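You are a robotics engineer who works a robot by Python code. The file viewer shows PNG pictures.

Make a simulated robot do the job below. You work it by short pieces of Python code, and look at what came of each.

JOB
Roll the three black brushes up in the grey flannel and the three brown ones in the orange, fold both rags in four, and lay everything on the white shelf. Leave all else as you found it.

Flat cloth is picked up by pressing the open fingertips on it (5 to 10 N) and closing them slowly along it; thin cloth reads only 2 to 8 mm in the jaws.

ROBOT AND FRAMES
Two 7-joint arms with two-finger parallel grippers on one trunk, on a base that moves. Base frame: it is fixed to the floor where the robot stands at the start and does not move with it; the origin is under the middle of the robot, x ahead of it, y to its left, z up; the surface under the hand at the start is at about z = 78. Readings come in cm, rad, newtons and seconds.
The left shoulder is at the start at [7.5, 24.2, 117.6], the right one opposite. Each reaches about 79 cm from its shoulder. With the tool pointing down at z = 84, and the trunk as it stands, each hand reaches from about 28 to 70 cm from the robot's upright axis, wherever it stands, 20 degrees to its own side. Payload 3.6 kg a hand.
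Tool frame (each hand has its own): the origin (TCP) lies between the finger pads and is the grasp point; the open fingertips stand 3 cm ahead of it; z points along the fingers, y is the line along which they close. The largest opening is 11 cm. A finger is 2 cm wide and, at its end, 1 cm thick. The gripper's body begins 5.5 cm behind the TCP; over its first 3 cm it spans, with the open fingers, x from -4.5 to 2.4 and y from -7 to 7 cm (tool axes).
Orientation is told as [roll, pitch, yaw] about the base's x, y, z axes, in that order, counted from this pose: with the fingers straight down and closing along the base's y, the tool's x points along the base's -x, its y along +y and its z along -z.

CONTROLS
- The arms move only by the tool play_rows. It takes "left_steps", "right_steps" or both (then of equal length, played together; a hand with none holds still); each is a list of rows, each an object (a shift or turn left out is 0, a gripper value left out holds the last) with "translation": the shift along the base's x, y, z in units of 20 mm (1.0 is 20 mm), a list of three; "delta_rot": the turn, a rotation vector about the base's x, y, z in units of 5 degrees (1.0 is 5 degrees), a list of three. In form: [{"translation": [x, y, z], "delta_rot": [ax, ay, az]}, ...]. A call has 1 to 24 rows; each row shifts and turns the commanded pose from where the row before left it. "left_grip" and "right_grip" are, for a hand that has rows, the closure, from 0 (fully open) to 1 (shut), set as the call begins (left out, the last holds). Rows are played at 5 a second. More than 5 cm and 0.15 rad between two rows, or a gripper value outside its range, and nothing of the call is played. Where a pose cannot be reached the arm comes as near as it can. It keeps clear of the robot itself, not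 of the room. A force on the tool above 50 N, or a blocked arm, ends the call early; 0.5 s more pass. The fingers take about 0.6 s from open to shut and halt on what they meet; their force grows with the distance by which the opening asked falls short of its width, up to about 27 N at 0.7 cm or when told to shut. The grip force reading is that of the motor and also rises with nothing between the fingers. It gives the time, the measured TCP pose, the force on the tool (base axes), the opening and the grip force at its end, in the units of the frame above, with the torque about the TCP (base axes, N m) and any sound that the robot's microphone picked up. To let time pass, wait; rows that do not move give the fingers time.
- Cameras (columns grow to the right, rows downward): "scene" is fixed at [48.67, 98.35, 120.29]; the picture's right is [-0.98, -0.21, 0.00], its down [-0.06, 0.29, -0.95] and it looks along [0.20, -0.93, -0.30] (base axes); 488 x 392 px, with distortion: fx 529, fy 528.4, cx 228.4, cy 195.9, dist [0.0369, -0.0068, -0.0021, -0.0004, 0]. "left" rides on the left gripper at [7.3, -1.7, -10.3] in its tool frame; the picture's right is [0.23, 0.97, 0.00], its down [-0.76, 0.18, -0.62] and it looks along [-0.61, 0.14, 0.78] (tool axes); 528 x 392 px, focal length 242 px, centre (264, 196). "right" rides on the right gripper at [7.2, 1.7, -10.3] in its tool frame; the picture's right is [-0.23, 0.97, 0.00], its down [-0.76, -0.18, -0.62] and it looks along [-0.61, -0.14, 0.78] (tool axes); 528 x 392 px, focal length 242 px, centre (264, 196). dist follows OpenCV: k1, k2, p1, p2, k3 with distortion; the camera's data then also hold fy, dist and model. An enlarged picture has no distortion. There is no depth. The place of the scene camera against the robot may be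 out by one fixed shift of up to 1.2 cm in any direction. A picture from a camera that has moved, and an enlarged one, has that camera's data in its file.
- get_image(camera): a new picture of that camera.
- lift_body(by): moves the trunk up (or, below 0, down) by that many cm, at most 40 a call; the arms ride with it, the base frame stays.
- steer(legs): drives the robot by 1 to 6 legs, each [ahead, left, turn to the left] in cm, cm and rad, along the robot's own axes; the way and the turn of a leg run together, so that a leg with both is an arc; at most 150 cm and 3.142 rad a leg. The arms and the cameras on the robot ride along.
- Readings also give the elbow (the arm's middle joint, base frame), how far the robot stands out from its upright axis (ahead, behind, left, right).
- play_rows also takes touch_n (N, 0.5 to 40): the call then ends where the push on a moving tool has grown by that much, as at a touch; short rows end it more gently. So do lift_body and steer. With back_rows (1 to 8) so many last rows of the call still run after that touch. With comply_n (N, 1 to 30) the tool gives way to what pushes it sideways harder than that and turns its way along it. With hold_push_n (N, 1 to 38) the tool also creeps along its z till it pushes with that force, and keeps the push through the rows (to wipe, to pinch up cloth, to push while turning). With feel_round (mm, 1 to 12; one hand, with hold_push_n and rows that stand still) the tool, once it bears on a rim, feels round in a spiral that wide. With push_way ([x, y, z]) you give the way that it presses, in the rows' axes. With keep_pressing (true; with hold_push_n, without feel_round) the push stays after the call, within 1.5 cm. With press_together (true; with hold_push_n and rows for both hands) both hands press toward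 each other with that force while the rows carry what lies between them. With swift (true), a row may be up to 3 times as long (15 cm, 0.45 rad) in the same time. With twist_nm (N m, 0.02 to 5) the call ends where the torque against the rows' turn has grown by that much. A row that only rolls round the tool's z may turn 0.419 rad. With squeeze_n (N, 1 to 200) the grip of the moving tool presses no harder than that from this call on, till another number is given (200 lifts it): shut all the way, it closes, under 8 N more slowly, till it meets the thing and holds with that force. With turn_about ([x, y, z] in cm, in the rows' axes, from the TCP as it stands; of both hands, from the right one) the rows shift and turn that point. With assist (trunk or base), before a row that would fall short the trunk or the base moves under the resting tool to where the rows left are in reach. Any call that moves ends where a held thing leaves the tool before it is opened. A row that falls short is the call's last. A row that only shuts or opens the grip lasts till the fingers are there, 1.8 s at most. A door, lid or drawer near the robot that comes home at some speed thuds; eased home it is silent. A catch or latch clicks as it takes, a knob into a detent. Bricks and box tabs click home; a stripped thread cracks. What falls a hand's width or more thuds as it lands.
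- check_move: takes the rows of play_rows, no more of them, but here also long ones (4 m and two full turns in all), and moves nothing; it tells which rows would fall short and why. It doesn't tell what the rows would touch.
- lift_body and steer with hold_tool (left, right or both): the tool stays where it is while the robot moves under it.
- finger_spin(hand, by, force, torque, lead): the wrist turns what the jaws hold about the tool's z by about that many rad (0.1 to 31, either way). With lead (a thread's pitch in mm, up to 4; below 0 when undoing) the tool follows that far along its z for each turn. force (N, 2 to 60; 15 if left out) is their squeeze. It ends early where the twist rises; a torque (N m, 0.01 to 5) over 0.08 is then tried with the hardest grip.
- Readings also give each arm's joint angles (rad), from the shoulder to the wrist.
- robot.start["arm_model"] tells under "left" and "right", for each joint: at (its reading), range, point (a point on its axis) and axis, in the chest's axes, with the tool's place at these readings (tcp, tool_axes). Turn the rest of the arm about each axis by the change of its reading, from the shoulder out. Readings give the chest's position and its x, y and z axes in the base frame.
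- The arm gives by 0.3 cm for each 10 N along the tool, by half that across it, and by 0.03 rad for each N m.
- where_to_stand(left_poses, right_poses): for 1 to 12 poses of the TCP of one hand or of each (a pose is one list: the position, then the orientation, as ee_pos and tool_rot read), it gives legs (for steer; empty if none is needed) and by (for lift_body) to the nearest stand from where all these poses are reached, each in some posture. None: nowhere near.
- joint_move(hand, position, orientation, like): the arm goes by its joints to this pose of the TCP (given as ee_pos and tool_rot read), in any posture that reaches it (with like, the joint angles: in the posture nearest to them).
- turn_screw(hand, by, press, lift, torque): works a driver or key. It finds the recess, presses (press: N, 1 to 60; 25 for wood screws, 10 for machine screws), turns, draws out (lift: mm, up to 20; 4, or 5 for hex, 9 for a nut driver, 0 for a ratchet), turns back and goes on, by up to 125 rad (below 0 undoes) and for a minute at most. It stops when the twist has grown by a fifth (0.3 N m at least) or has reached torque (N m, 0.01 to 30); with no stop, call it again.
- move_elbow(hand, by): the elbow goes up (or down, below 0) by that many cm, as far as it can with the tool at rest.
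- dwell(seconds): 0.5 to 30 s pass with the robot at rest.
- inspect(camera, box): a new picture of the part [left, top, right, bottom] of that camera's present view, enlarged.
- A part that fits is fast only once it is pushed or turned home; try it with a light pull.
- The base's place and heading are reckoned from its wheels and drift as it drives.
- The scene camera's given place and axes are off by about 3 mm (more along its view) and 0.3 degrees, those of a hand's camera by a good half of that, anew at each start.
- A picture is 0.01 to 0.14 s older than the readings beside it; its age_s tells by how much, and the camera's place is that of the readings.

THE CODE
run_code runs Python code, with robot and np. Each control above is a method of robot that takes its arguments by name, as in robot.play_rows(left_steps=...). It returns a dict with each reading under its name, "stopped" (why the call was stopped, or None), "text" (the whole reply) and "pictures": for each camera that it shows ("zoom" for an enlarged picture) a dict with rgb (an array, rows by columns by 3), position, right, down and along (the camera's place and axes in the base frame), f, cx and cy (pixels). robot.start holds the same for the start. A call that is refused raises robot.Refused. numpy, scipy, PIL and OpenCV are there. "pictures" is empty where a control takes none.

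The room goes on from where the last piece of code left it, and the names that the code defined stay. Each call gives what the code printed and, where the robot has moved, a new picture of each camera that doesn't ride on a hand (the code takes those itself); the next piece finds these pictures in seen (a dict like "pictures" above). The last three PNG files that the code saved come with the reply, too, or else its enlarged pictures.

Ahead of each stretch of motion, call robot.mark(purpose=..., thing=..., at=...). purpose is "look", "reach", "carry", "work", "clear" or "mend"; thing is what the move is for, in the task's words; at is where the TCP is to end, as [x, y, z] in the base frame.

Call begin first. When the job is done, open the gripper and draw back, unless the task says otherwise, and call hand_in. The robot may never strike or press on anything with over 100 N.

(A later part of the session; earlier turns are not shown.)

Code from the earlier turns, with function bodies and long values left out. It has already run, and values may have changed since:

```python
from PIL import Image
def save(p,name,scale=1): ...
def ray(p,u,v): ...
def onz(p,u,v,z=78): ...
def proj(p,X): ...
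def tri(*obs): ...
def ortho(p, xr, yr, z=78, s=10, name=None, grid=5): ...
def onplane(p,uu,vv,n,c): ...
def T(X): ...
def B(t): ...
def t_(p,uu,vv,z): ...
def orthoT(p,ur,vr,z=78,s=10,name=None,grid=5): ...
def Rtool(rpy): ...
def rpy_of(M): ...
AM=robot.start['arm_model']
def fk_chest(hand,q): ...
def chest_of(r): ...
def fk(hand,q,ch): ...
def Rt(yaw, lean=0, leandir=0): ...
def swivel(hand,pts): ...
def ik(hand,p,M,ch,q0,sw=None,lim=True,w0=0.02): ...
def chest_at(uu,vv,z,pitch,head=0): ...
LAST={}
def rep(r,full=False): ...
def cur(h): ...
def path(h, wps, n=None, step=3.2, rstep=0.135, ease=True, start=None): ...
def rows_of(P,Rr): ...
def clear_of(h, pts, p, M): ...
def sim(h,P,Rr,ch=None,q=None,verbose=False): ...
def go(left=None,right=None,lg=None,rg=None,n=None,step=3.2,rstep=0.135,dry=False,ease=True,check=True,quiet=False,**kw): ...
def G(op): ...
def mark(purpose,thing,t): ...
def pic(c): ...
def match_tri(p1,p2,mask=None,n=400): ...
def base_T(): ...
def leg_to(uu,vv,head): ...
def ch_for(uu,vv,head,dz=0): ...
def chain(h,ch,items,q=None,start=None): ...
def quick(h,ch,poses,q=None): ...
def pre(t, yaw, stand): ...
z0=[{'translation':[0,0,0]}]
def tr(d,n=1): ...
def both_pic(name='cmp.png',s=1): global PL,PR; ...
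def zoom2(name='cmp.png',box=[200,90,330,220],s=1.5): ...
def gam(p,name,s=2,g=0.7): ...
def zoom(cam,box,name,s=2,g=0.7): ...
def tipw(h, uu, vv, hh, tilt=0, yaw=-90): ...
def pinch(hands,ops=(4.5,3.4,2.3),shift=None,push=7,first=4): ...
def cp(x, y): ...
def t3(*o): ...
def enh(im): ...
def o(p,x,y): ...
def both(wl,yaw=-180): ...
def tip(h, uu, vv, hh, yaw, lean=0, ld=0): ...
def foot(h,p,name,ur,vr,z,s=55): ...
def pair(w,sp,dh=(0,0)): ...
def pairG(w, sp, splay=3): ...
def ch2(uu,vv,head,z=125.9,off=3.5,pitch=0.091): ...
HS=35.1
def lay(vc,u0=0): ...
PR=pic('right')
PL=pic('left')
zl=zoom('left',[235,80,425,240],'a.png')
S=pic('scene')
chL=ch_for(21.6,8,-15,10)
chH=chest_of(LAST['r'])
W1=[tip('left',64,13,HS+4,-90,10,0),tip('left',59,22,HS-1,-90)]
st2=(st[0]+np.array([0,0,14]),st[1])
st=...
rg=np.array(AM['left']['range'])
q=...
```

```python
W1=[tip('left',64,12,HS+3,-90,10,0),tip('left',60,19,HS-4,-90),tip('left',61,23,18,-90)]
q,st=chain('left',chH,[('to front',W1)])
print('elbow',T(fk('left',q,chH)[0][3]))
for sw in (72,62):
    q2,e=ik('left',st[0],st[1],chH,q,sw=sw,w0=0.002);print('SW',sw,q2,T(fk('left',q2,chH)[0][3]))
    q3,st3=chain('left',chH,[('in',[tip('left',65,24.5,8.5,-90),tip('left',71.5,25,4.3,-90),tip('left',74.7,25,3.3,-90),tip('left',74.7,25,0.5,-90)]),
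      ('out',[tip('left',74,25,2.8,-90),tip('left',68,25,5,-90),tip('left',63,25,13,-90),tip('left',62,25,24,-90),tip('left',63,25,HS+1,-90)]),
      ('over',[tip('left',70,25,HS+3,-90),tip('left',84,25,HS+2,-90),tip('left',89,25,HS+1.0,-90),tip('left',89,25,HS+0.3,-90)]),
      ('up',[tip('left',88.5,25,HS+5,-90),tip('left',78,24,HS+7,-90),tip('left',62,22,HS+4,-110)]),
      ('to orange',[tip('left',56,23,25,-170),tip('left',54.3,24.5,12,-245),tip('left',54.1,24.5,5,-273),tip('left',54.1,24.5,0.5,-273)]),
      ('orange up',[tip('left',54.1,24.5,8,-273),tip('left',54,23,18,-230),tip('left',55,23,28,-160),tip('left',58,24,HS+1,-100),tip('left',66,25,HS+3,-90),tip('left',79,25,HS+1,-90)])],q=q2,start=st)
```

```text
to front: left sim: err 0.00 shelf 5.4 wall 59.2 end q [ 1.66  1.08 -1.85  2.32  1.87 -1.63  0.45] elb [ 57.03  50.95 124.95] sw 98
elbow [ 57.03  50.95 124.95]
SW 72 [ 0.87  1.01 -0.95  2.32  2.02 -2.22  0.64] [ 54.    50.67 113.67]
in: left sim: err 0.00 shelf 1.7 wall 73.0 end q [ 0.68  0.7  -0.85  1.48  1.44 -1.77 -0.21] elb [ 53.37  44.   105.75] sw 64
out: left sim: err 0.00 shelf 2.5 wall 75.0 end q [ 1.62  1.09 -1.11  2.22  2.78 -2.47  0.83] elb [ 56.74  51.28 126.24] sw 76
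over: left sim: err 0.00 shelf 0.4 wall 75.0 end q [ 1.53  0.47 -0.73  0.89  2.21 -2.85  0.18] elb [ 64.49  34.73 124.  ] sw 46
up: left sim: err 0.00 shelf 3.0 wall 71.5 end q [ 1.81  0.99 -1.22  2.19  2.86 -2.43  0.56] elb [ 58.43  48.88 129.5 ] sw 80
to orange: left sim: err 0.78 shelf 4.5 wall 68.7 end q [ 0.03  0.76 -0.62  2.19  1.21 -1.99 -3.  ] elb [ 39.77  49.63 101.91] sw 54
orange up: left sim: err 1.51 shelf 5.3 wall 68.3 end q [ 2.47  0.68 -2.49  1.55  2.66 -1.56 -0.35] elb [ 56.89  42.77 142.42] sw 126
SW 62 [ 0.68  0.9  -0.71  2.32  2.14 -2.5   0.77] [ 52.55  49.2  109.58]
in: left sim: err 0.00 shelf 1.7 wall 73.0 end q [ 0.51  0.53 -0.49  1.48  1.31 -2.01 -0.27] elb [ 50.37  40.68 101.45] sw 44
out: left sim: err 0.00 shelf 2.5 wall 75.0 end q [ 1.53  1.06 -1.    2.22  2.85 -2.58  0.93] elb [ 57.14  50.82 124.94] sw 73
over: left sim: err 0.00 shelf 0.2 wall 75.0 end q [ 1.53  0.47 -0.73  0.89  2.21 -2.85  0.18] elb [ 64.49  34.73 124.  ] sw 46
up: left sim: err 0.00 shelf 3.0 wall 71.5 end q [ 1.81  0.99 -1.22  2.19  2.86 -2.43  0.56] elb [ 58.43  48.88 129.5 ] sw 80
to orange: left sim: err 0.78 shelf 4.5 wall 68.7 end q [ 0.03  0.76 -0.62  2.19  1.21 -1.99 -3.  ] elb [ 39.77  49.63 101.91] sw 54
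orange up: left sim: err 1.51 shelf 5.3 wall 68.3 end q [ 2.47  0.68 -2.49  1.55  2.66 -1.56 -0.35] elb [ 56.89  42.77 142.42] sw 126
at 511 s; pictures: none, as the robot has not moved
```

```python
Rw=[tip('right',66,-4,HS+8,-290,38,38),tip('right',63,-4,HS+8,-305,45,55)]
W1=[tip('left',65,13,HS+4,-90,11,0),tip('left',60.5,20,HS-3,-90),tip('left',61,23.5,18,-90)]
go(left=W1,right=Rw,dry=2)
```

```text
rows 12
[ 71.84   8.23 120.96] [ 2.07  0.59 -1.65  1.9   2.16 -1.88  0.58] elb [ 61.9   38.   136.53] sw 100 e 0.00 shelf 12.3 wall 59.2
[ 70.25   9.   120.95] [ 2.1   0.61 -1.66  1.94  2.21 -1.89  0.61] elb [ 61.52  38.66 137.01] sw 101 e 0.00 shelf 13.2 wall 59.9
[ 67.38  10.64 120.85] [ 2.14  0.65 -1.68  2.02  2.32 -1.9   0.65] elb [ 60.76  40.01 137.74] sw 102 e 0.00 shelf 11.9 wall 61.1
[ 65.07  12.37 120.67] [ 2.18  0.69 -1.69  2.08  2.42 -1.91  0.67] elb [ 60.05  41.41 138.11] sw 102 e 0.00 shelf 12.6 wall 62.5
[ 63.35  14.29 120.09] [ 2.19  0.76 -1.7   2.14  2.48 -1.92  0.67] elb [ 59.39  43.2  137.76] sw 102 e 0.00 shelf 12.6 wall 64.3
[ 61.8   16.62 118.23] [ 2.16  0.84 -1.71  2.23  2.49 -1.9   0.66] elb [ 58.74  45.53 136.33] sw 100 e 0.00 shelf 11.7 wall 66.6
[ 60.74  18.79 115.68] [ 2.11  0.93 -1.73  2.29  2.46 -1.88  0.64] elb [ 58.09  47.68 134.36] sw 98 e 0.00 shelf 10.1 wall 68.8
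[ 60.53  20.22 113.15] [ 2.04  0.99 -1.75  2.32  2.41 -1.86  0.59] elb [ 57.67  49.03 132.49] sw 97 e 0.00 shelf 8.1 wall 70.2
[ 60.65  21.28 110.57] [ 1.97  1.03 -1.77  2.34  2.31 -1.83  0.56] elb [ 57.3   50.01 130.8 ] sw 96 e 0.00 shelf 6.5 wall 71.3
[ 60.77  22.22 107.73] [ 1.89  1.07 -1.79  2.36  2.19 -1.79  0.52] elb [ 56.92  50.81 129.1 ] sw 96 e 0.00 shelf 5.4 wall 72.2
[ 60.87  22.96 104.63] [ 1.8   1.09 -1.81  2.36  2.07 -1.73  0.49] elb [ 56.63  51.34 127.42] sw 96 e 0.00 shelf 5.1 wall 73.0
[ 60.96  23.41 101.3 ] [ 1.71  1.1  -1.84  2.34  1.93 -1.67  0.45] elb [ 56.55  51.49 125.76] sw 97 e 0.00 shelf 5.6 wall 73.4
[61.   23.5  99.55] [ 1.66  1.1  -1.85  2.33  1.87 -1.64  0.44] elb [ 56.63  51.4  124.92] sw 98 e 0.00 shelf 5.7 wall 73.5
left sim: err 0.00 shelf 5.1 wall 59.2 end q [ 1.66  1.1  -1.85  2.33  1.87 -1.64  0.44] elb [ 56.63  51.4  124.92] sw 98
[ 71.88  -3.08 120.39] [ 1.9   0.21 -1.49  1.53 -2.21  1.79  2.08] elb [ 48.97 -27.87 133.32] sw 93 e 0.00 shelf 11.9 wall 20.6
[ 71.16  -3.3  120.76] [ 1.89  0.24 -1.46  1.58 -2.21  1.78  2.12] elb [ 48.64 -28.83 133.04] sw 92 e 0.00 shelf 12.6 wall 19.7
[ 69.78  -3.7  121.46] [ 1.86  0.3  -1.41  1.67 -2.2   1.77  2.21] elb [ 47.95 -30.61 132.36] sw 89 e 0.00 shelf 13.9 wall 17.9
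[ 68.49  -4.07 122.08] [ 1.83  0.36 -1.35  1.75 -2.2   1.76  2.3 ] elb [ 47.25 -32.19 131.54] sw 86 e 0.00 shelf 14.7 wall 16.3
[ 67.31  -4.41 122.6 ] [ 1.8   0.41 -1.3   1.82 -2.21  1.74  2.39] elb [ 46.55 -33.61 130.6 ] sw 83 e 0.00 shelf 15.4 wall 14.9
[ 66.24  -4.7  122.99] [ 1.76  0.45 -1.25  1.9  -2.21  1.71  2.48] elb [ 45.85 -34.86 129.54] sw 81 e 0.00 shelf 16.0 wall 13.6
[ 65.29  -4.95 123.24] [ 1.72  0.5  -1.2   1.96 -2.22  1.69  2.57] elb [ 45.16 -35.96 128.36] sw 78 e 0.00 shelf 16.4 wall 12.5
[ 64.46  -5.16 123.31] [ 1.67  0.53 -1.15  2.02 -2.23  1.66  2.65] elb [ 44.5  -36.88 127.1 ] sw 76 e 0.00 shelf 16.7 wall 11.6
[ 63.72  -5.33 123.31] [ 1.63  0.55 -1.1   2.04 -2.2   1.64  2.7 ] elb [ 44.03 -37.44 126.04] sw 73 e 0.00 shelf 16.6 wall 11.1
[ 63.05  -5.49 123.29] [ 1.58  0.57 -1.06  2.06 -2.16  1.63  2.76] elb [ 43.56 -37.94 124.94] sw 71 e 0.00 shelf 16.5 wall 10.6
[ 62.47  -5.61 123.24] [ 1.53  0.59 -1.01  2.08 -2.14  1.61  2.81] elb [ 43.07 -38.37 123.79] sw 69 e 0.00 shelf 16.3 wall 10.1
[ 61.98  -5.71 123.14] [ 1.48  0.61 -0.97  2.09 -2.11  1.59  2.86] elb [ 42.58 -38.72 122.6 ] sw 66 e 0.00 shelf 16.1 wall 9.8
[ 61.78  -5.74 123.07] [ 1.46  0.61 -0.95  2.1  -2.1   1.57  2.89] elb [ 42.34 -38.86 121.98] sw 65 e 0.00 shelf 15.9 wall 9.6
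right sim: err 0.00 shelf 11.9 wall 9.6 end q [ 1.46  0.61 -0.95  2.1  -2.1   1.57  2.89] elb [ 42.34 -38.86 121.98] sw 65
check: every row is in reach
at 511 s; pictures: scene
```

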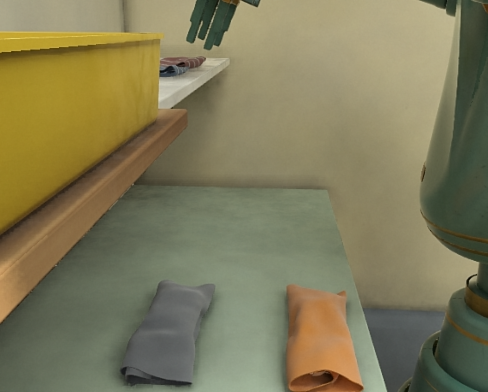

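```python
Rw=[tip('right',66.5,-4,HS+8,-284,36,30),tip('right',63.5,-4.5,HS+8,-297,44,52)]
mark('reach','grey flannel roll',tip('left',74.7,25,0.5,-90)[0])
r=go(left=W1,right=Rw,lg=G(9.8),rg=0.0,quiet=True)
if not r['stopped']:
    r=robot.move_elbow(hand='left',by=-10);LAST['r']=r
rep(r)
both_pic(s=1.4)
```

```text
t 515.5 stopped: None
  left T [60.97 23.5  99.6 ] rot [ -0.11   0.   -89.75] F [-0.5, -0.4, -0.3] op 9.79 gf 0.0 elb [ 54.02  51.39 114.92] q [ 0.93  1.04 -1.01  2.33  2.   -2.15  0.61]
  right T [ 62.24  -6.12 123.12] rot [-10.71 -42.8   67.01] F [-0.4, -0.7, 0.7] op 11.02 gf 0.1 elb [ 42.37 -38.99 123.  ] q [ 1.51  0.62 -0.99  2.1  -2.11  1.58  2.76]
  base [20.56, 10.46, -0.145] chest [ 25.31   7.43 125.74] pitch 0.092 out [50.0, 30.0, 57.0, 48.0]
at 516 s; pictures: scene, cmp.png
```

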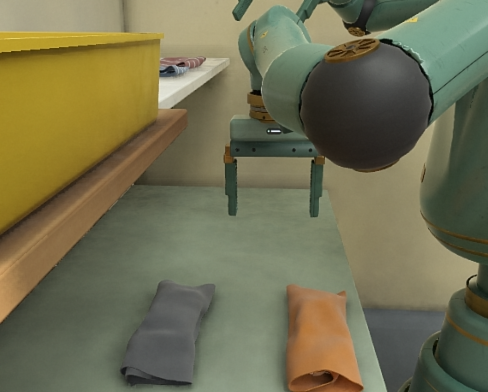

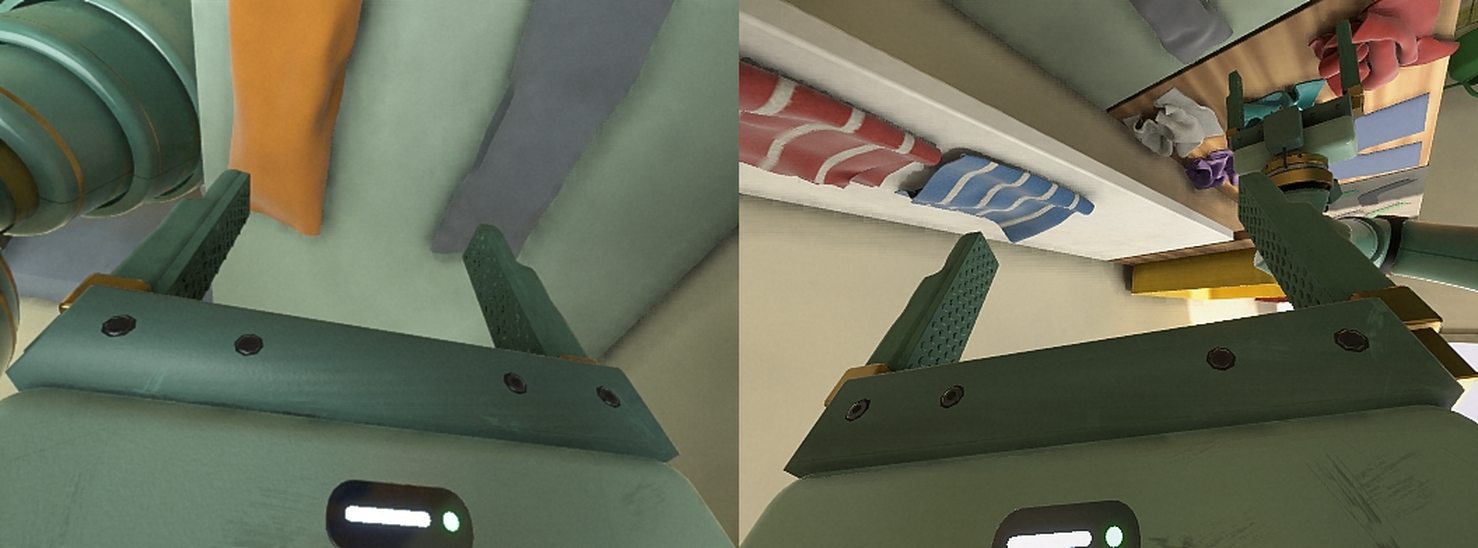

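```python
zr=zoom('right',[230,130,400,240],'a.png')
orthoT(PR,(66,104),(0,60),112.9,16,'b.png',2)
orthoT(PL,(46,84),(8,34),80.3,24,'c.png',2)
```

```text
at 516 s; pictures: a.png, b.png, c.png
```

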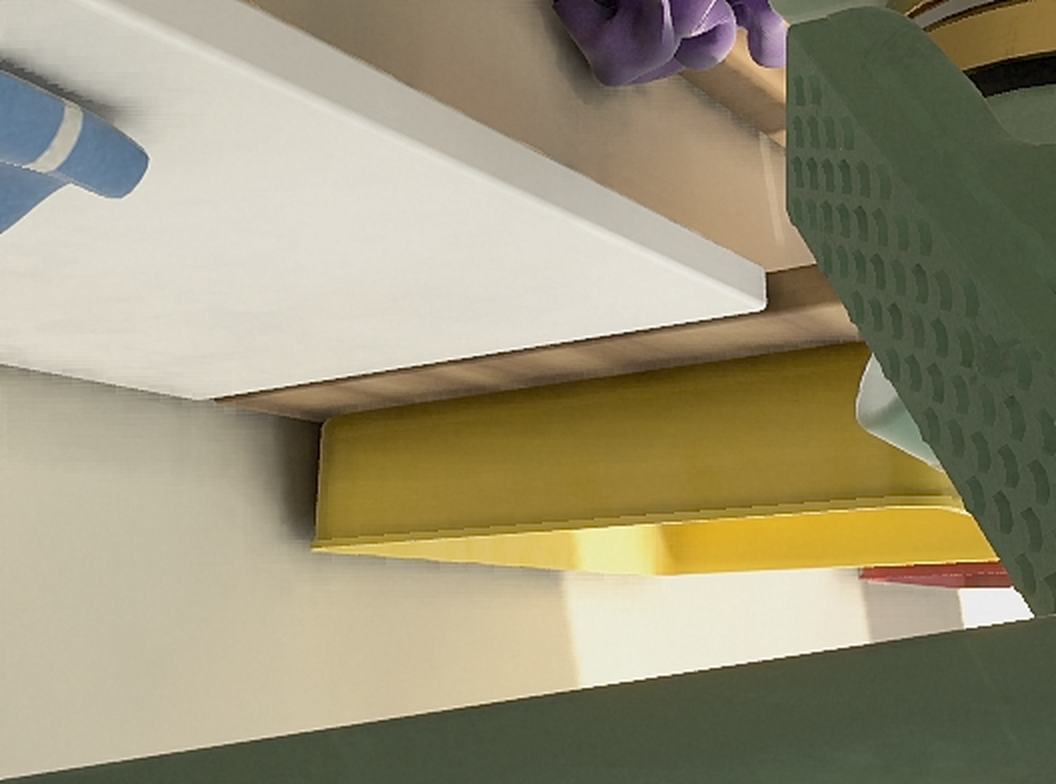

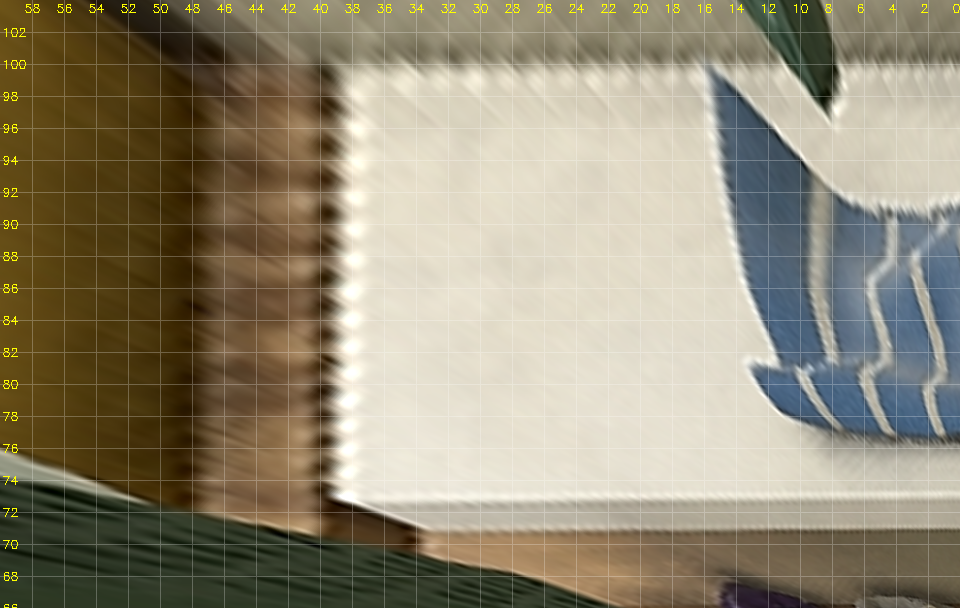

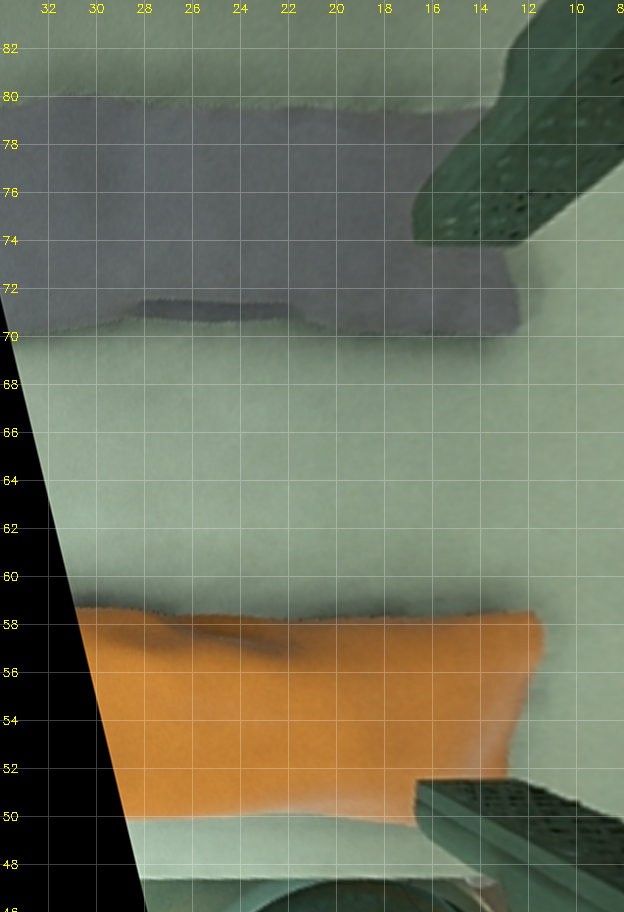

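```python
W=[tip('left',64.5,24.6,8.5,-90),tip('left',70,25,4.4,-90),tip('left',74.3,25,3.6,-90),tip('left',75.2,25,2.6,-90)]
go(left=W,dry=True)
r=go(left=W,step=2.6)
PL=pic('left');Image.fromarray(PL['rgb']).resize((1056,784),Image.LANCZOS).save('a.png')
zs=zoom('scene',[95,230,255,392],'b.png')
```

```text
rows 9
left sim: err 0.00 shelf 1.9 wall 73.5 end q [ 0.75  0.75 -0.92  1.52  1.51 -1.79 -0.17] elb [ 54.48  44.77 107.37] sw 67
check: every row is in reach
t 517.9 stopped: None
  left T [75.26 25.01 84.14] rot [ -0.23   0.17 -90.27] F [-0.1, -0.3, 0.1] op 9.79 gf 0.1 elb [ 54.47  44.68 107.3 ] q [ 0.75  0.74 -0.91  1.51  1.51 -1.8  -0.17]
  right T [ 62.24  -6.11 123.12] rot [-10.71 -42.8   67.01] F [-0.4, -0.6, 0.5] op 11.02 gf 0.0 elb [ 42.37 -38.99 123.  ] q [ 1.51  0.62 -0.99  2.1  -2.11  1.58  2.76]
  base [20.56, 10.46, -0.145] chest [ 25.3    7.43 125.76] pitch 0.092 out [53.0, 30.0, 52.0, 48.0]
   left joints allow a turn about the tool's z of : [2.793, -3.142]
at 518 s; pictures: scene, a.png, b.png
```

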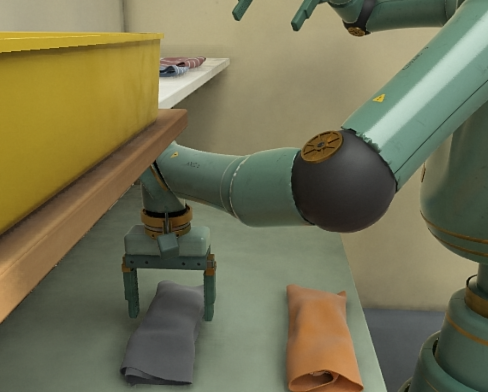

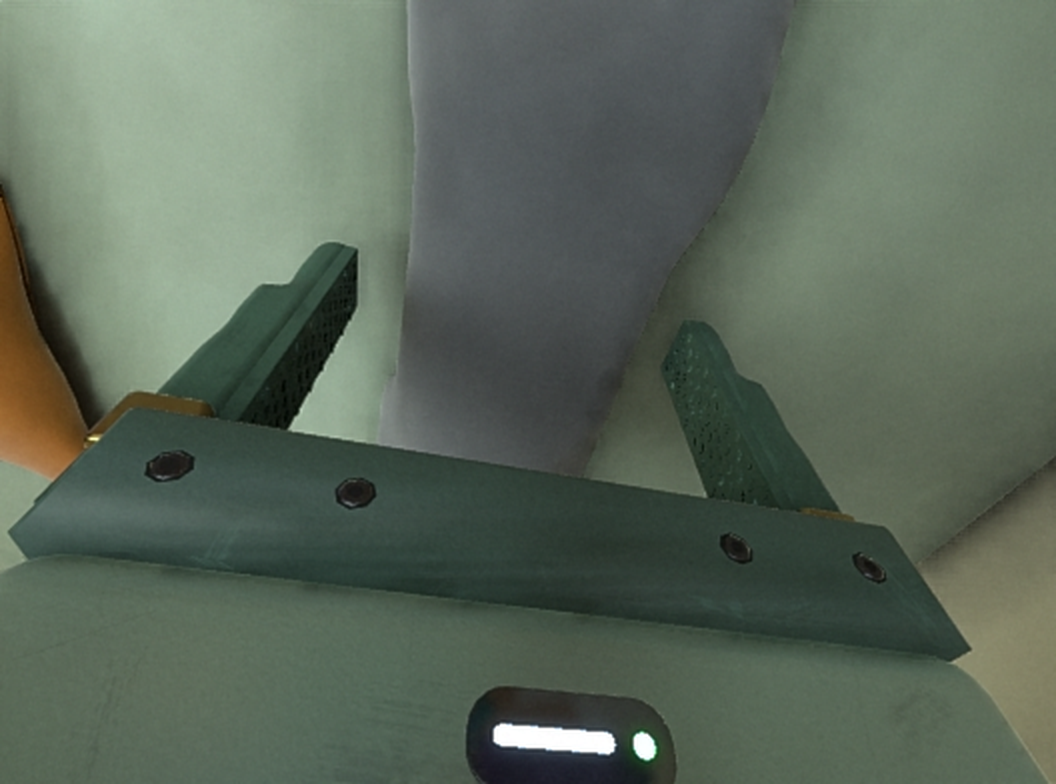

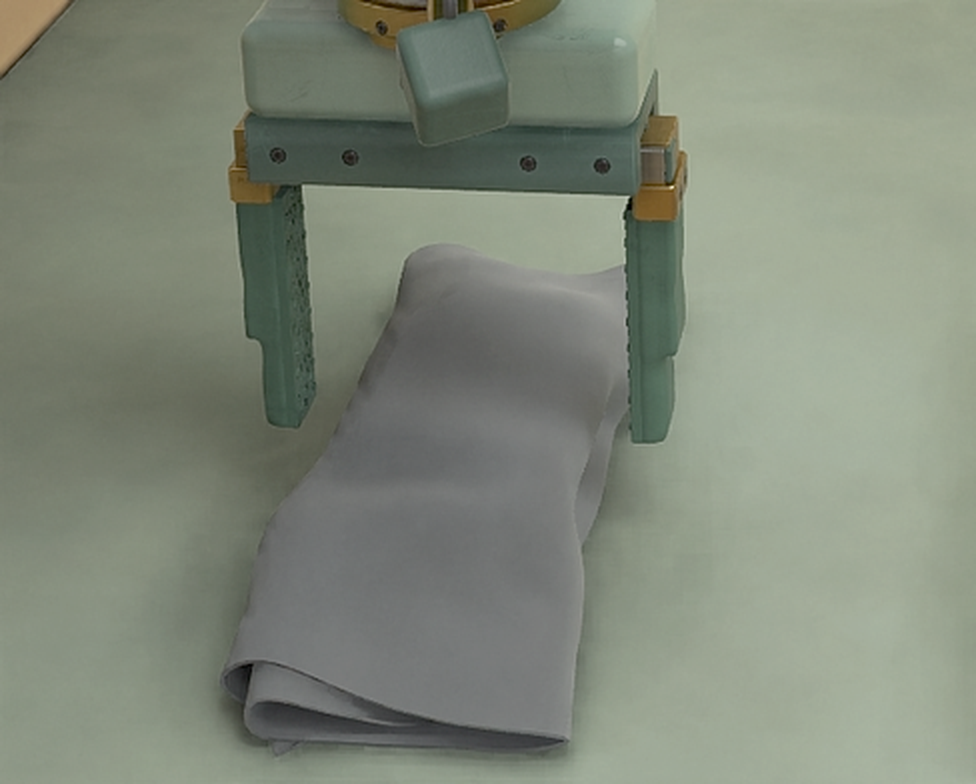

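```python
r=go(left=[tip('left',75.15,25,0.45,-90)],n=2,quiet=True)
r=robot.play_rows(left_steps=z0*2,left_grip=1.0,squeeze_n=13);LAST['r']=r;rep(r)
PL=pic('left');Image.fromarray(PL['rgb']).resize((1056,784),Image.LANCZOS).save('a.png')
zs=zoom('scene',[95,230,255,392],'b.png')
```

```text
t 521.2 stopped: None
  left T [75.12 24.99 82.01] rot [  0.    -0.23 -89.81] F [-0.4, -0.3, 0.9] op 6.09 gf 13.0 elb [ 54.01  44.22 106.51] q [ 0.72  0.72 -0.91  1.46  1.46 -1.73 -0.22]
  right T [ 62.23  -6.13 123.11] rot [-10.71 -42.8   67.01] F [-0.3, -0.6, 0.6] op 11.02 gf 0.0 elb [ 42.37 -38.99 123.  ] q [ 1.51  0.62 -0.99  2.1  -2.11  1.58  2.76]
  base [20.56, 10.46, -0.145] chest [ 25.29   7.42 125.76] pitch 0.092 out [53.0, 30.0, 51.0, 48.0]
   left_mean force : [-0.28, -0.36, 0.23]
   right_mean force : [-0.31, -0.61, 0.54]
   left joints allow a turn about the tool's z of : [2.793, -4.014]
at 521 s; pictures: scene, a.png, b.png
```

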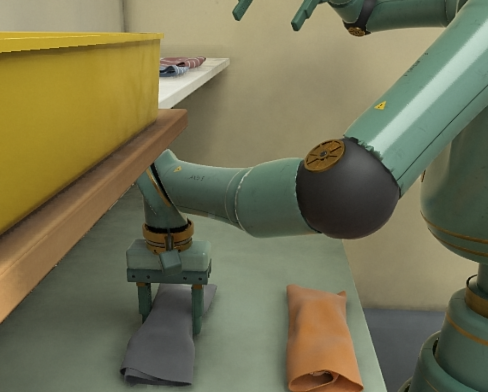

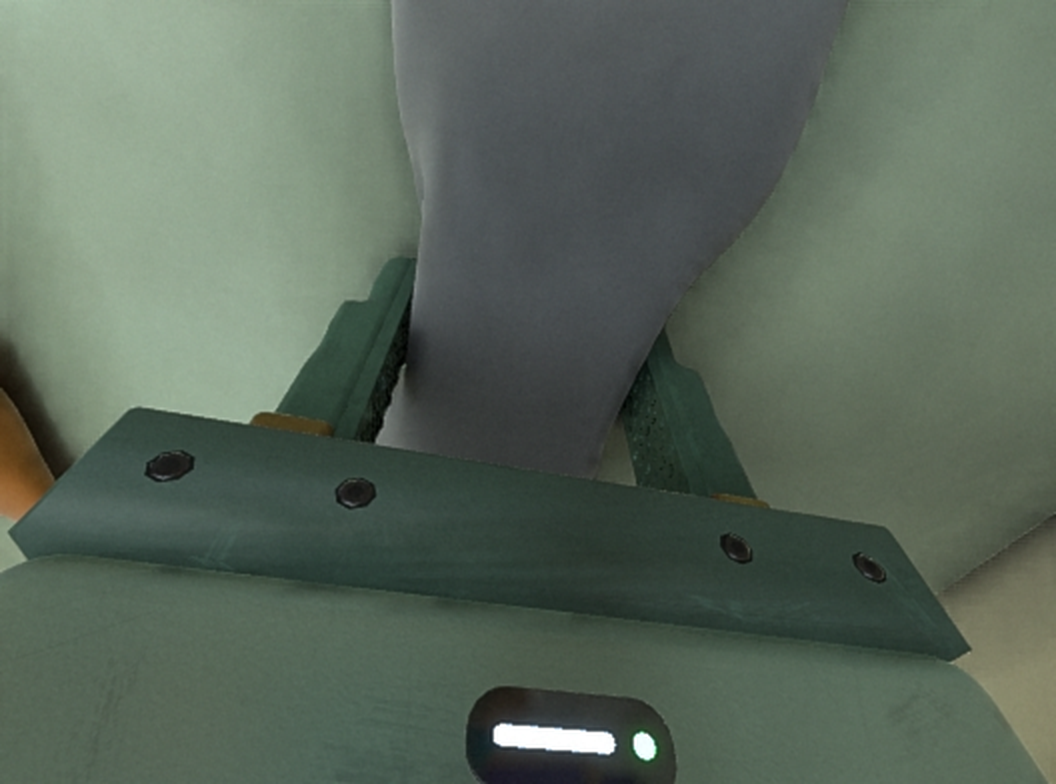

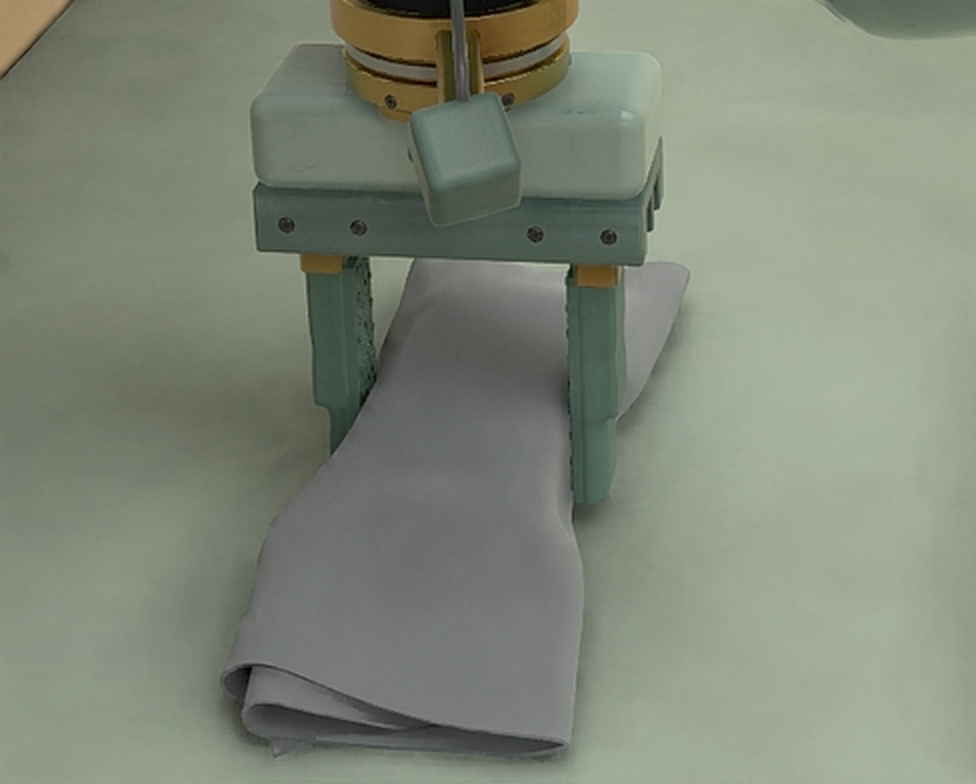

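```python
mark('carry','grey flannel roll',tip('left',89,25,HS+0.45,-90)[0])
W=[tip('left',74.6,25,2.4,-90),tip('left',70,25,4.6,-90),tip('left',65,25,10,-90),tip('left',63,25,15,-90)]
r=go(left=W,step=2.0)
PL=pic('left');Image.fromarray(PL['rgb']).resize((1056,784),Image.LANCZOS).save('a.png')
zs=zoom('scene',[180,170,340,330],'b.png')
```

```text
t 523.7 stopped: None
  left T [62.98 24.99 96.56] rot [  0.29   0.4  -90.27] F [-0.4, -0.2, -1.3] op 6.09 gf 12.6 elb [ 52.79  52.03 113.91] q [ 0.83  1.06 -0.98  2.24  1.86 -2.06  0.43]
  right T [ 62.25  -6.13 123.1 ] rot [-10.71 -42.8   67.01] F [-0.3, -0.7, 0.5] op 11.02 gf 0.2 elb [ 42.37 -38.99 123.  ] q [ 1.51  0.62 -0.99  2.1  -2.11  1.58  2.76]
  base [20.56, 10.46, -0.145] chest [ 25.31   7.43 125.76] pitch 0.092 out [50.0, 30.0, 58.0, 48.0]
   left joints allow a turn about the tool's z of : [3.665, -2.618]
at 524 s; pictures: scene, a.png, b.png
```

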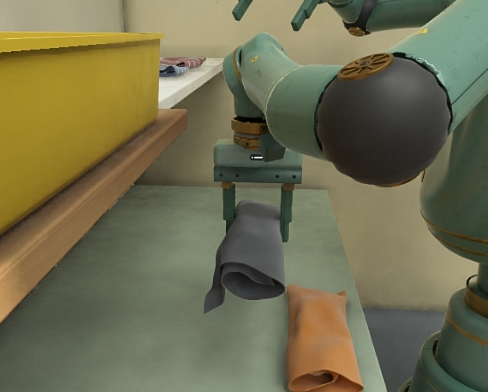

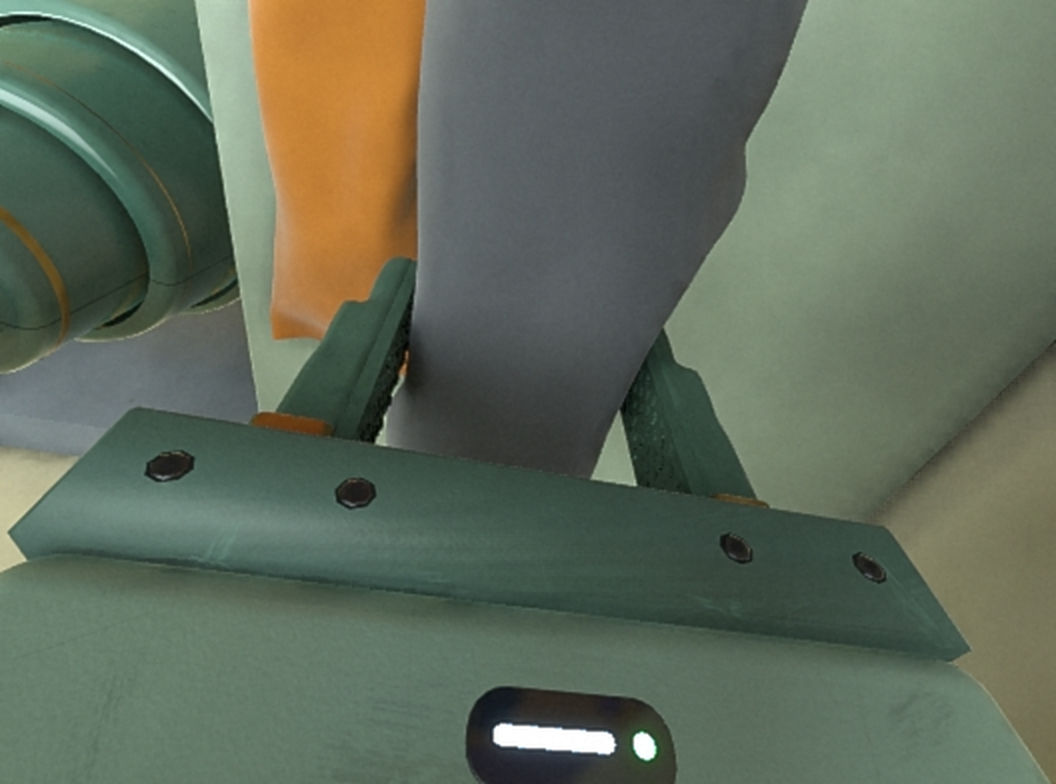

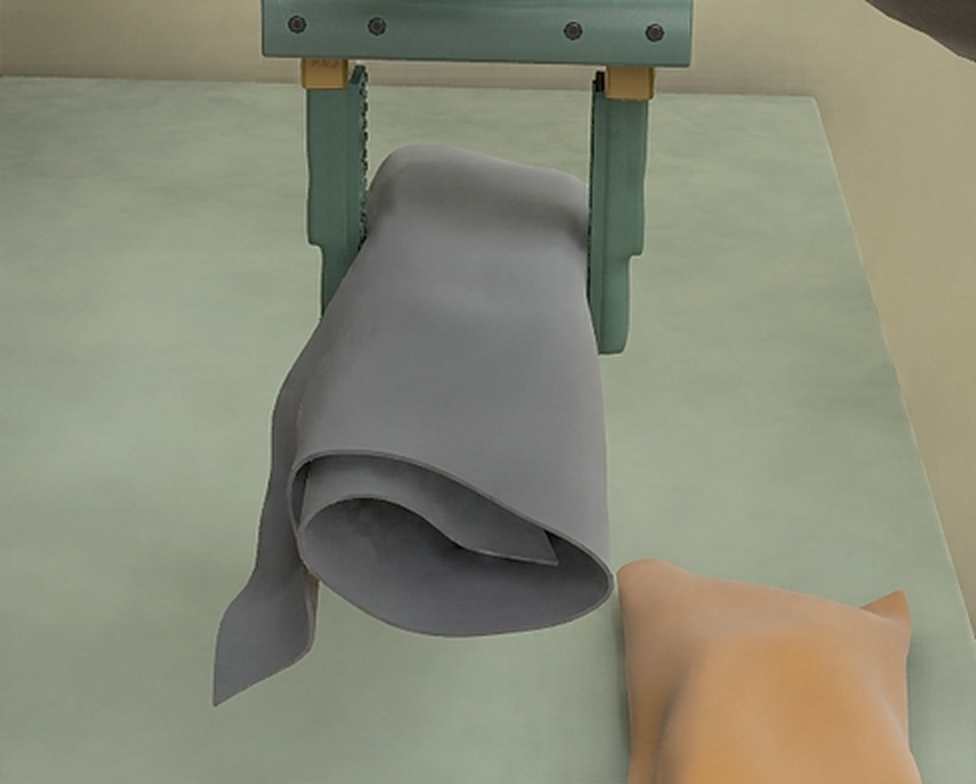

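```python
def onv(p,x,y,v):
    og,d=ray(p,x/2,y/2);og=T(og);d=T(d);return np.round(og+d*(v-og[1])/d[1],1)
for nm,a,vv in (('near tip',(612,353),26),('loop bottom',(450,637),37.3),('loop top',(350,452),37.3),('near side',(612,585),37.3),('far side',(288,490),37.3),('tail tip',(214,705),37.3),('tail bend',(312,650),37.3),('right end top',(430,146),12.5)):
    print(nm,onv(zs,*a,vv))
PR=pic('right');Image.fromarray(PR['rgb']).resize((1056,784),Image.LANCZOS).save('a.png')
zr=zoom('right',[290,0,450,120],'b.png')
```

```text
near tip [58.7 26.  93.2]
loop bottom [62.5 37.3 90.4]
loop top [64.9 37.3 95.1]
near side [58.7 37.3 92. ]
far side [66.3 37.3 94.1]
tail tip [68.1 37.3 88.3]
tail bend [65.8 37.3 89.9]
right end top [64.6 12.5 94.6]
at 524 s; pictures: a.png, b.png
```

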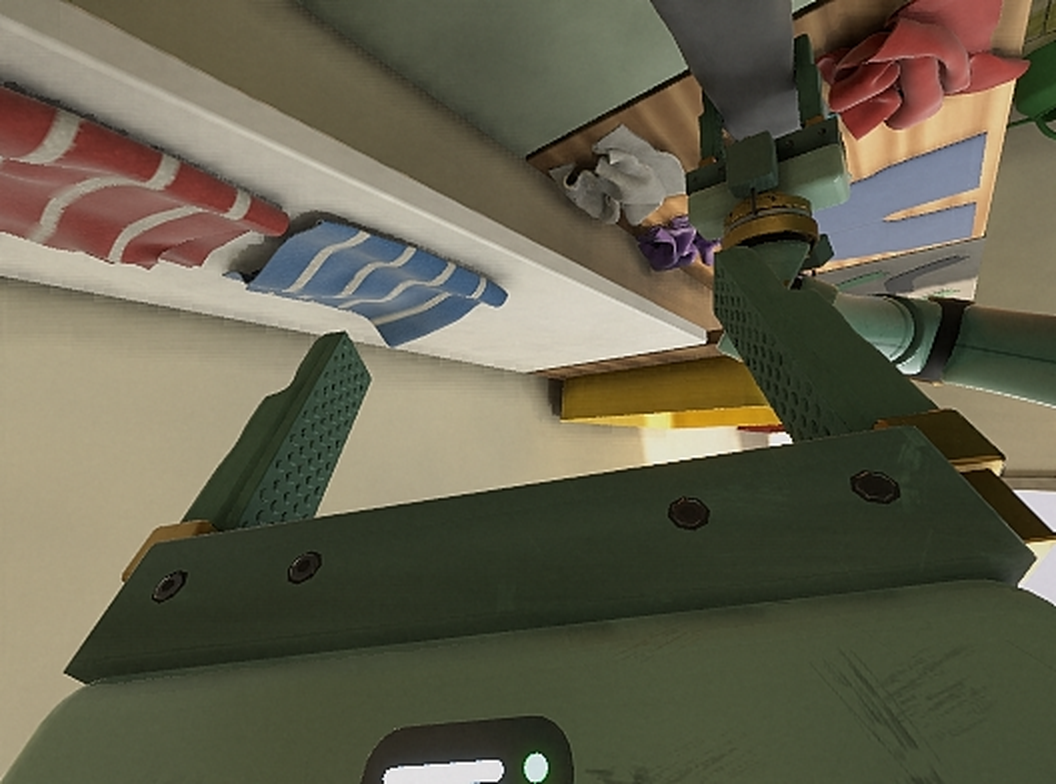

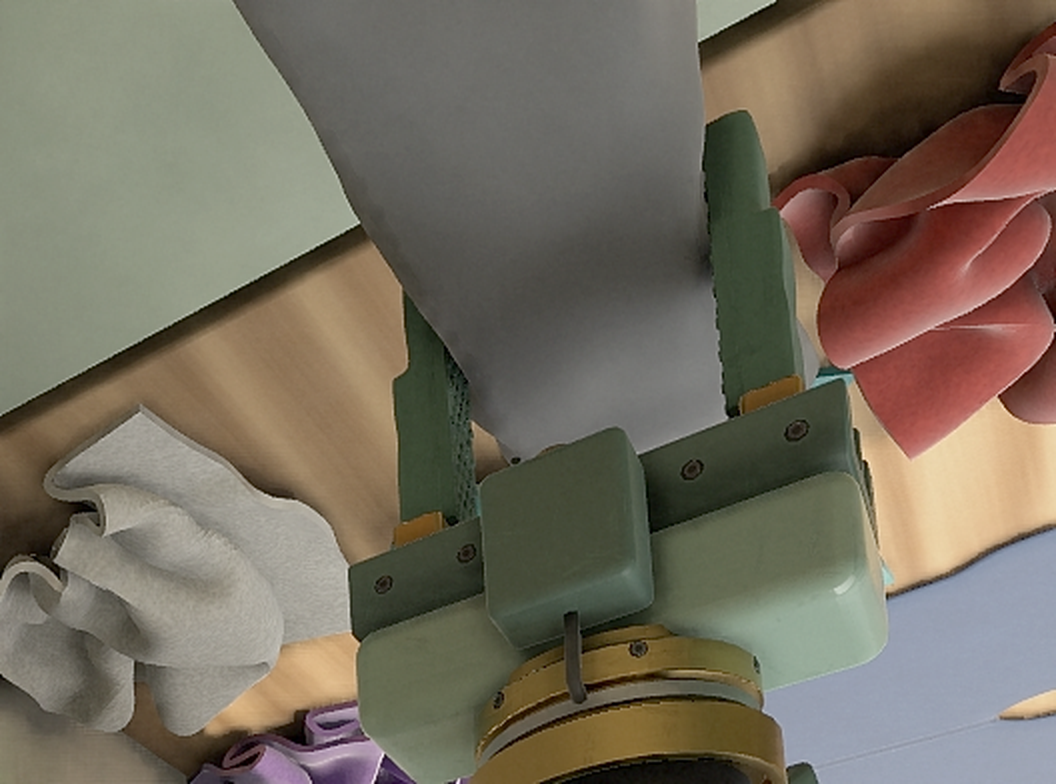

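```python
r=robot.move_elbow(hand='left',by=9);LAST['r']=r;rep(r)
W=[tip('left',61.5,24.6,24,-90),tip('left',61.5,24.5,HS-1,-90),tip('left',64,24.5,HS+2.8,-90)]
go(left=W+[tip('left',75,24.5,HS+2.5,-90),tip('left',86,24.5,HS+1.4,-90),tip('left',89.2,24.5,HS+0.5,-90)],dry=2)
```

```text
t 525.5 stopped: None
  left T [63.   24.98 96.52] rot [  0.29   0.11 -89.87] F [0.0, -0.5, -1.4] op 6.09 gf 12.5 elb [ 55.64  52.19 122.39] q [ 1.49  1.13 -1.75  2.24  1.78 -1.62  0.33]
  right T [ 62.24  -6.13 123.12] rot [-10.71 -42.8   67.01] F [-0.1, -0.8, 0.2] op 11.02 gf 0.2 elb [ 42.26 -38.98 123.08] q [ 1.5   0.62 -0.99  2.1  -2.11  1.57  2.76]
  base [20.56, 10.46, -0.145] chest [ 25.29   7.44 125.81] pitch 0.091 out [50.0, 30.0, 58.0, 48.0]
rows 17
[63.   24.98 96.52] [ 1.49  1.13 -1.75  2.24  1.78 -1.62  0.33] elb [ 55.71  52.12 122.42] sw 96 e 0.00 shelf 5.7 wall 74.9
[62.63 24.89 98.03] [ 1.53  1.14 -1.75  2.27  1.83 -1.66  0.35] elb [ 55.61  52.31 123.07] sw 96 e 0.00 shelf 5.9 wall 74.9
[ 61.97  24.74 101.05] [ 1.61  1.15 -1.73  2.32  1.94 -1.73  0.4 ] elb [ 55.43  52.6  124.4 ] sw 94 e 0.00 shelf 4.8 wall 74.7
[ 61.56  24.63 104.09] [ 1.7   1.16 -1.71  2.35  2.06 -1.79  0.44] elb [ 55.29  52.77 125.76] sw 94 e 0.00 shelf 4.5 wall 74.6
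[ 61.5   24.57 107.16] [ 1.79  1.16 -1.69  2.35  2.19 -1.86  0.47] elb [ 55.2   52.81 127.17] sw 93 e 0.00 shelf 4.6 wall 74.6
[ 61.49  24.53 110.33] [ 1.88  1.16 -1.67  2.34  2.33 -1.93  0.5 ] elb [ 55.1   52.76 128.65] sw 92 e 0.00 shelf 5.7 wall 74.5
[ 61.5   24.51 113.43] [ 1.97  1.15 -1.66  2.32  2.46 -1.99  0.53] elb [ 54.98  52.62 130.15] sw 91 e 0.00 shelf 7.6 wall 74.5
[ 61.6   24.5  116.37] [ 2.06  1.13 -1.65  2.29  2.57 -2.06  0.55] elb [ 54.86  52.4  131.6 ] sw 91 e 0.00 shelf 9.7 wall 74.5
[ 63.46  24.5  119.27] [ 2.12  1.09 -1.65  2.18  2.67 -2.13  0.53] elb [ 55.13  51.71 132.96] sw 90 e 0.00 shelf 11.4 wall 74.5
[ 65.86  24.5  119.43] [ 2.1   1.07 -1.65  2.09  2.65 -2.15  0.48] elb [ 55.78  51.06 132.89] sw 90 e 0.00 shelf 10.8 wall 74.5
[ 68.95  24.5  119.36] [ 2.06  1.03 -1.64  1.97  2.62 -2.16  0.41] elb [ 56.7   50.11 132.67] sw 90 e 0.00 shelf 10.1 wall 74.5
[ 72.33  24.5  119.25] [ 2.02  0.98 -1.63  1.83  2.59 -2.18  0.32] elb [ 57.79  48.85 132.43] sw 90 e 0.00 shelf 9.2 wall 74.5
[ 75.54  24.5  119.13] [ 1.98  0.93 -1.62  1.69  2.56 -2.19  0.24] elb [ 58.88  47.42 132.19] sw 90 e 0.00 shelf 8.3 wall 74.5
[ 78.62  24.5  118.93] [ 1.95  0.87 -1.6   1.54  2.53 -2.2   0.16] elb [ 59.97  45.81 131.91] sw 89 e 0.00 shelf 7.3 wall 74.5
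[ 81.69  24.5  118.64] [ 1.91  0.8  -1.58  1.38  2.5  -2.21  0.07] elb [ 61.08  43.9  131.57] sw 89 e 0.00 shelf 6.4 wall 74.5
[ 84.74  24.5  118.25] [ 1.88  0.72 -1.56  1.2   2.46 -2.22 -0.03] elb [ 62.18  41.6  131.19] sw 88 e 0.00 shelf 5.5 wall 74.5
[ 87.73  24.5  117.63] [ 1.85  0.63 -1.54  0.99  2.41 -2.21 -0.16] elb [ 63.23  38.75 130.75] sw 87 e 0.00 shelf 6.7 wall 74.5
[ 89.2   24.5  117.15] [ 1.83  0.57 -1.53  0.86  2.37 -2.21 -0.23] elb [ 63.71  37.01 130.49] sw 86 e 0.00 shelf 7.1 wall 74.5
left sim: err 0.00 shelf 4.5 wall 74.5 end q [ 1.83  0.57 -1.53  0.86  2.37 -2.21 -0.23] elb [ 63.71  37.01 130.49] sw 86
check: every row is in reach
at 526 s; pictures: scene
```

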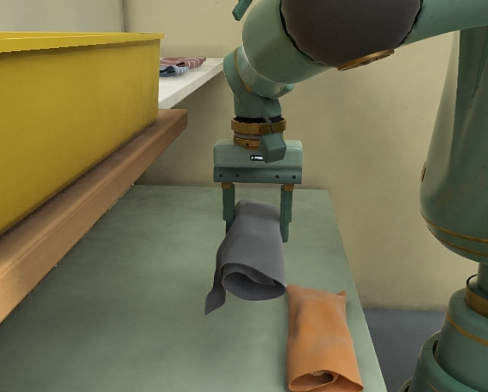

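```python
r=go(left=W,step=3.0)
PR=pic('right');Image.fromarray(PR['rgb']).resize((1056,784),Image.LANCZOS).save('a.png')
zr=zoom('right',[270,80,460,220],'b.png')
zs=zoom('scene',[170,20,320,170],'c.png')
```

```text
t 527.8 stopped: None
  left T [ 64.01  24.54 119.51] rot [  0.    0.  -90.1] F [0.0, -0.4, -1.4] op 6.09 gf 12.6 elb [ 55.35  51.51 132.68] q [ 2.1   1.09 -1.62  2.16  2.68 -2.16  0.54]
  right T [ 62.24  -6.11 123.11] rot [-10.71 -42.8   67.01] F [-0.3, -0.7, 0.5] op 11.02 gf 0.1 elb [ 42.24 -39.07 123.01] q [ 1.5   0.62 -0.99  2.1  -2.11  1.57  2.76]
  base [20.56, 10.46, -0.145] chest [ 25.29   7.47 125.81] pitch 0.091 out [50.0, 30.0, 57.0, 48.0]
   left joints allow a turn about the tool's z of : [3.84, -2.967]
at 528 s; pictures: scene, a.png, b.png, c.png
```

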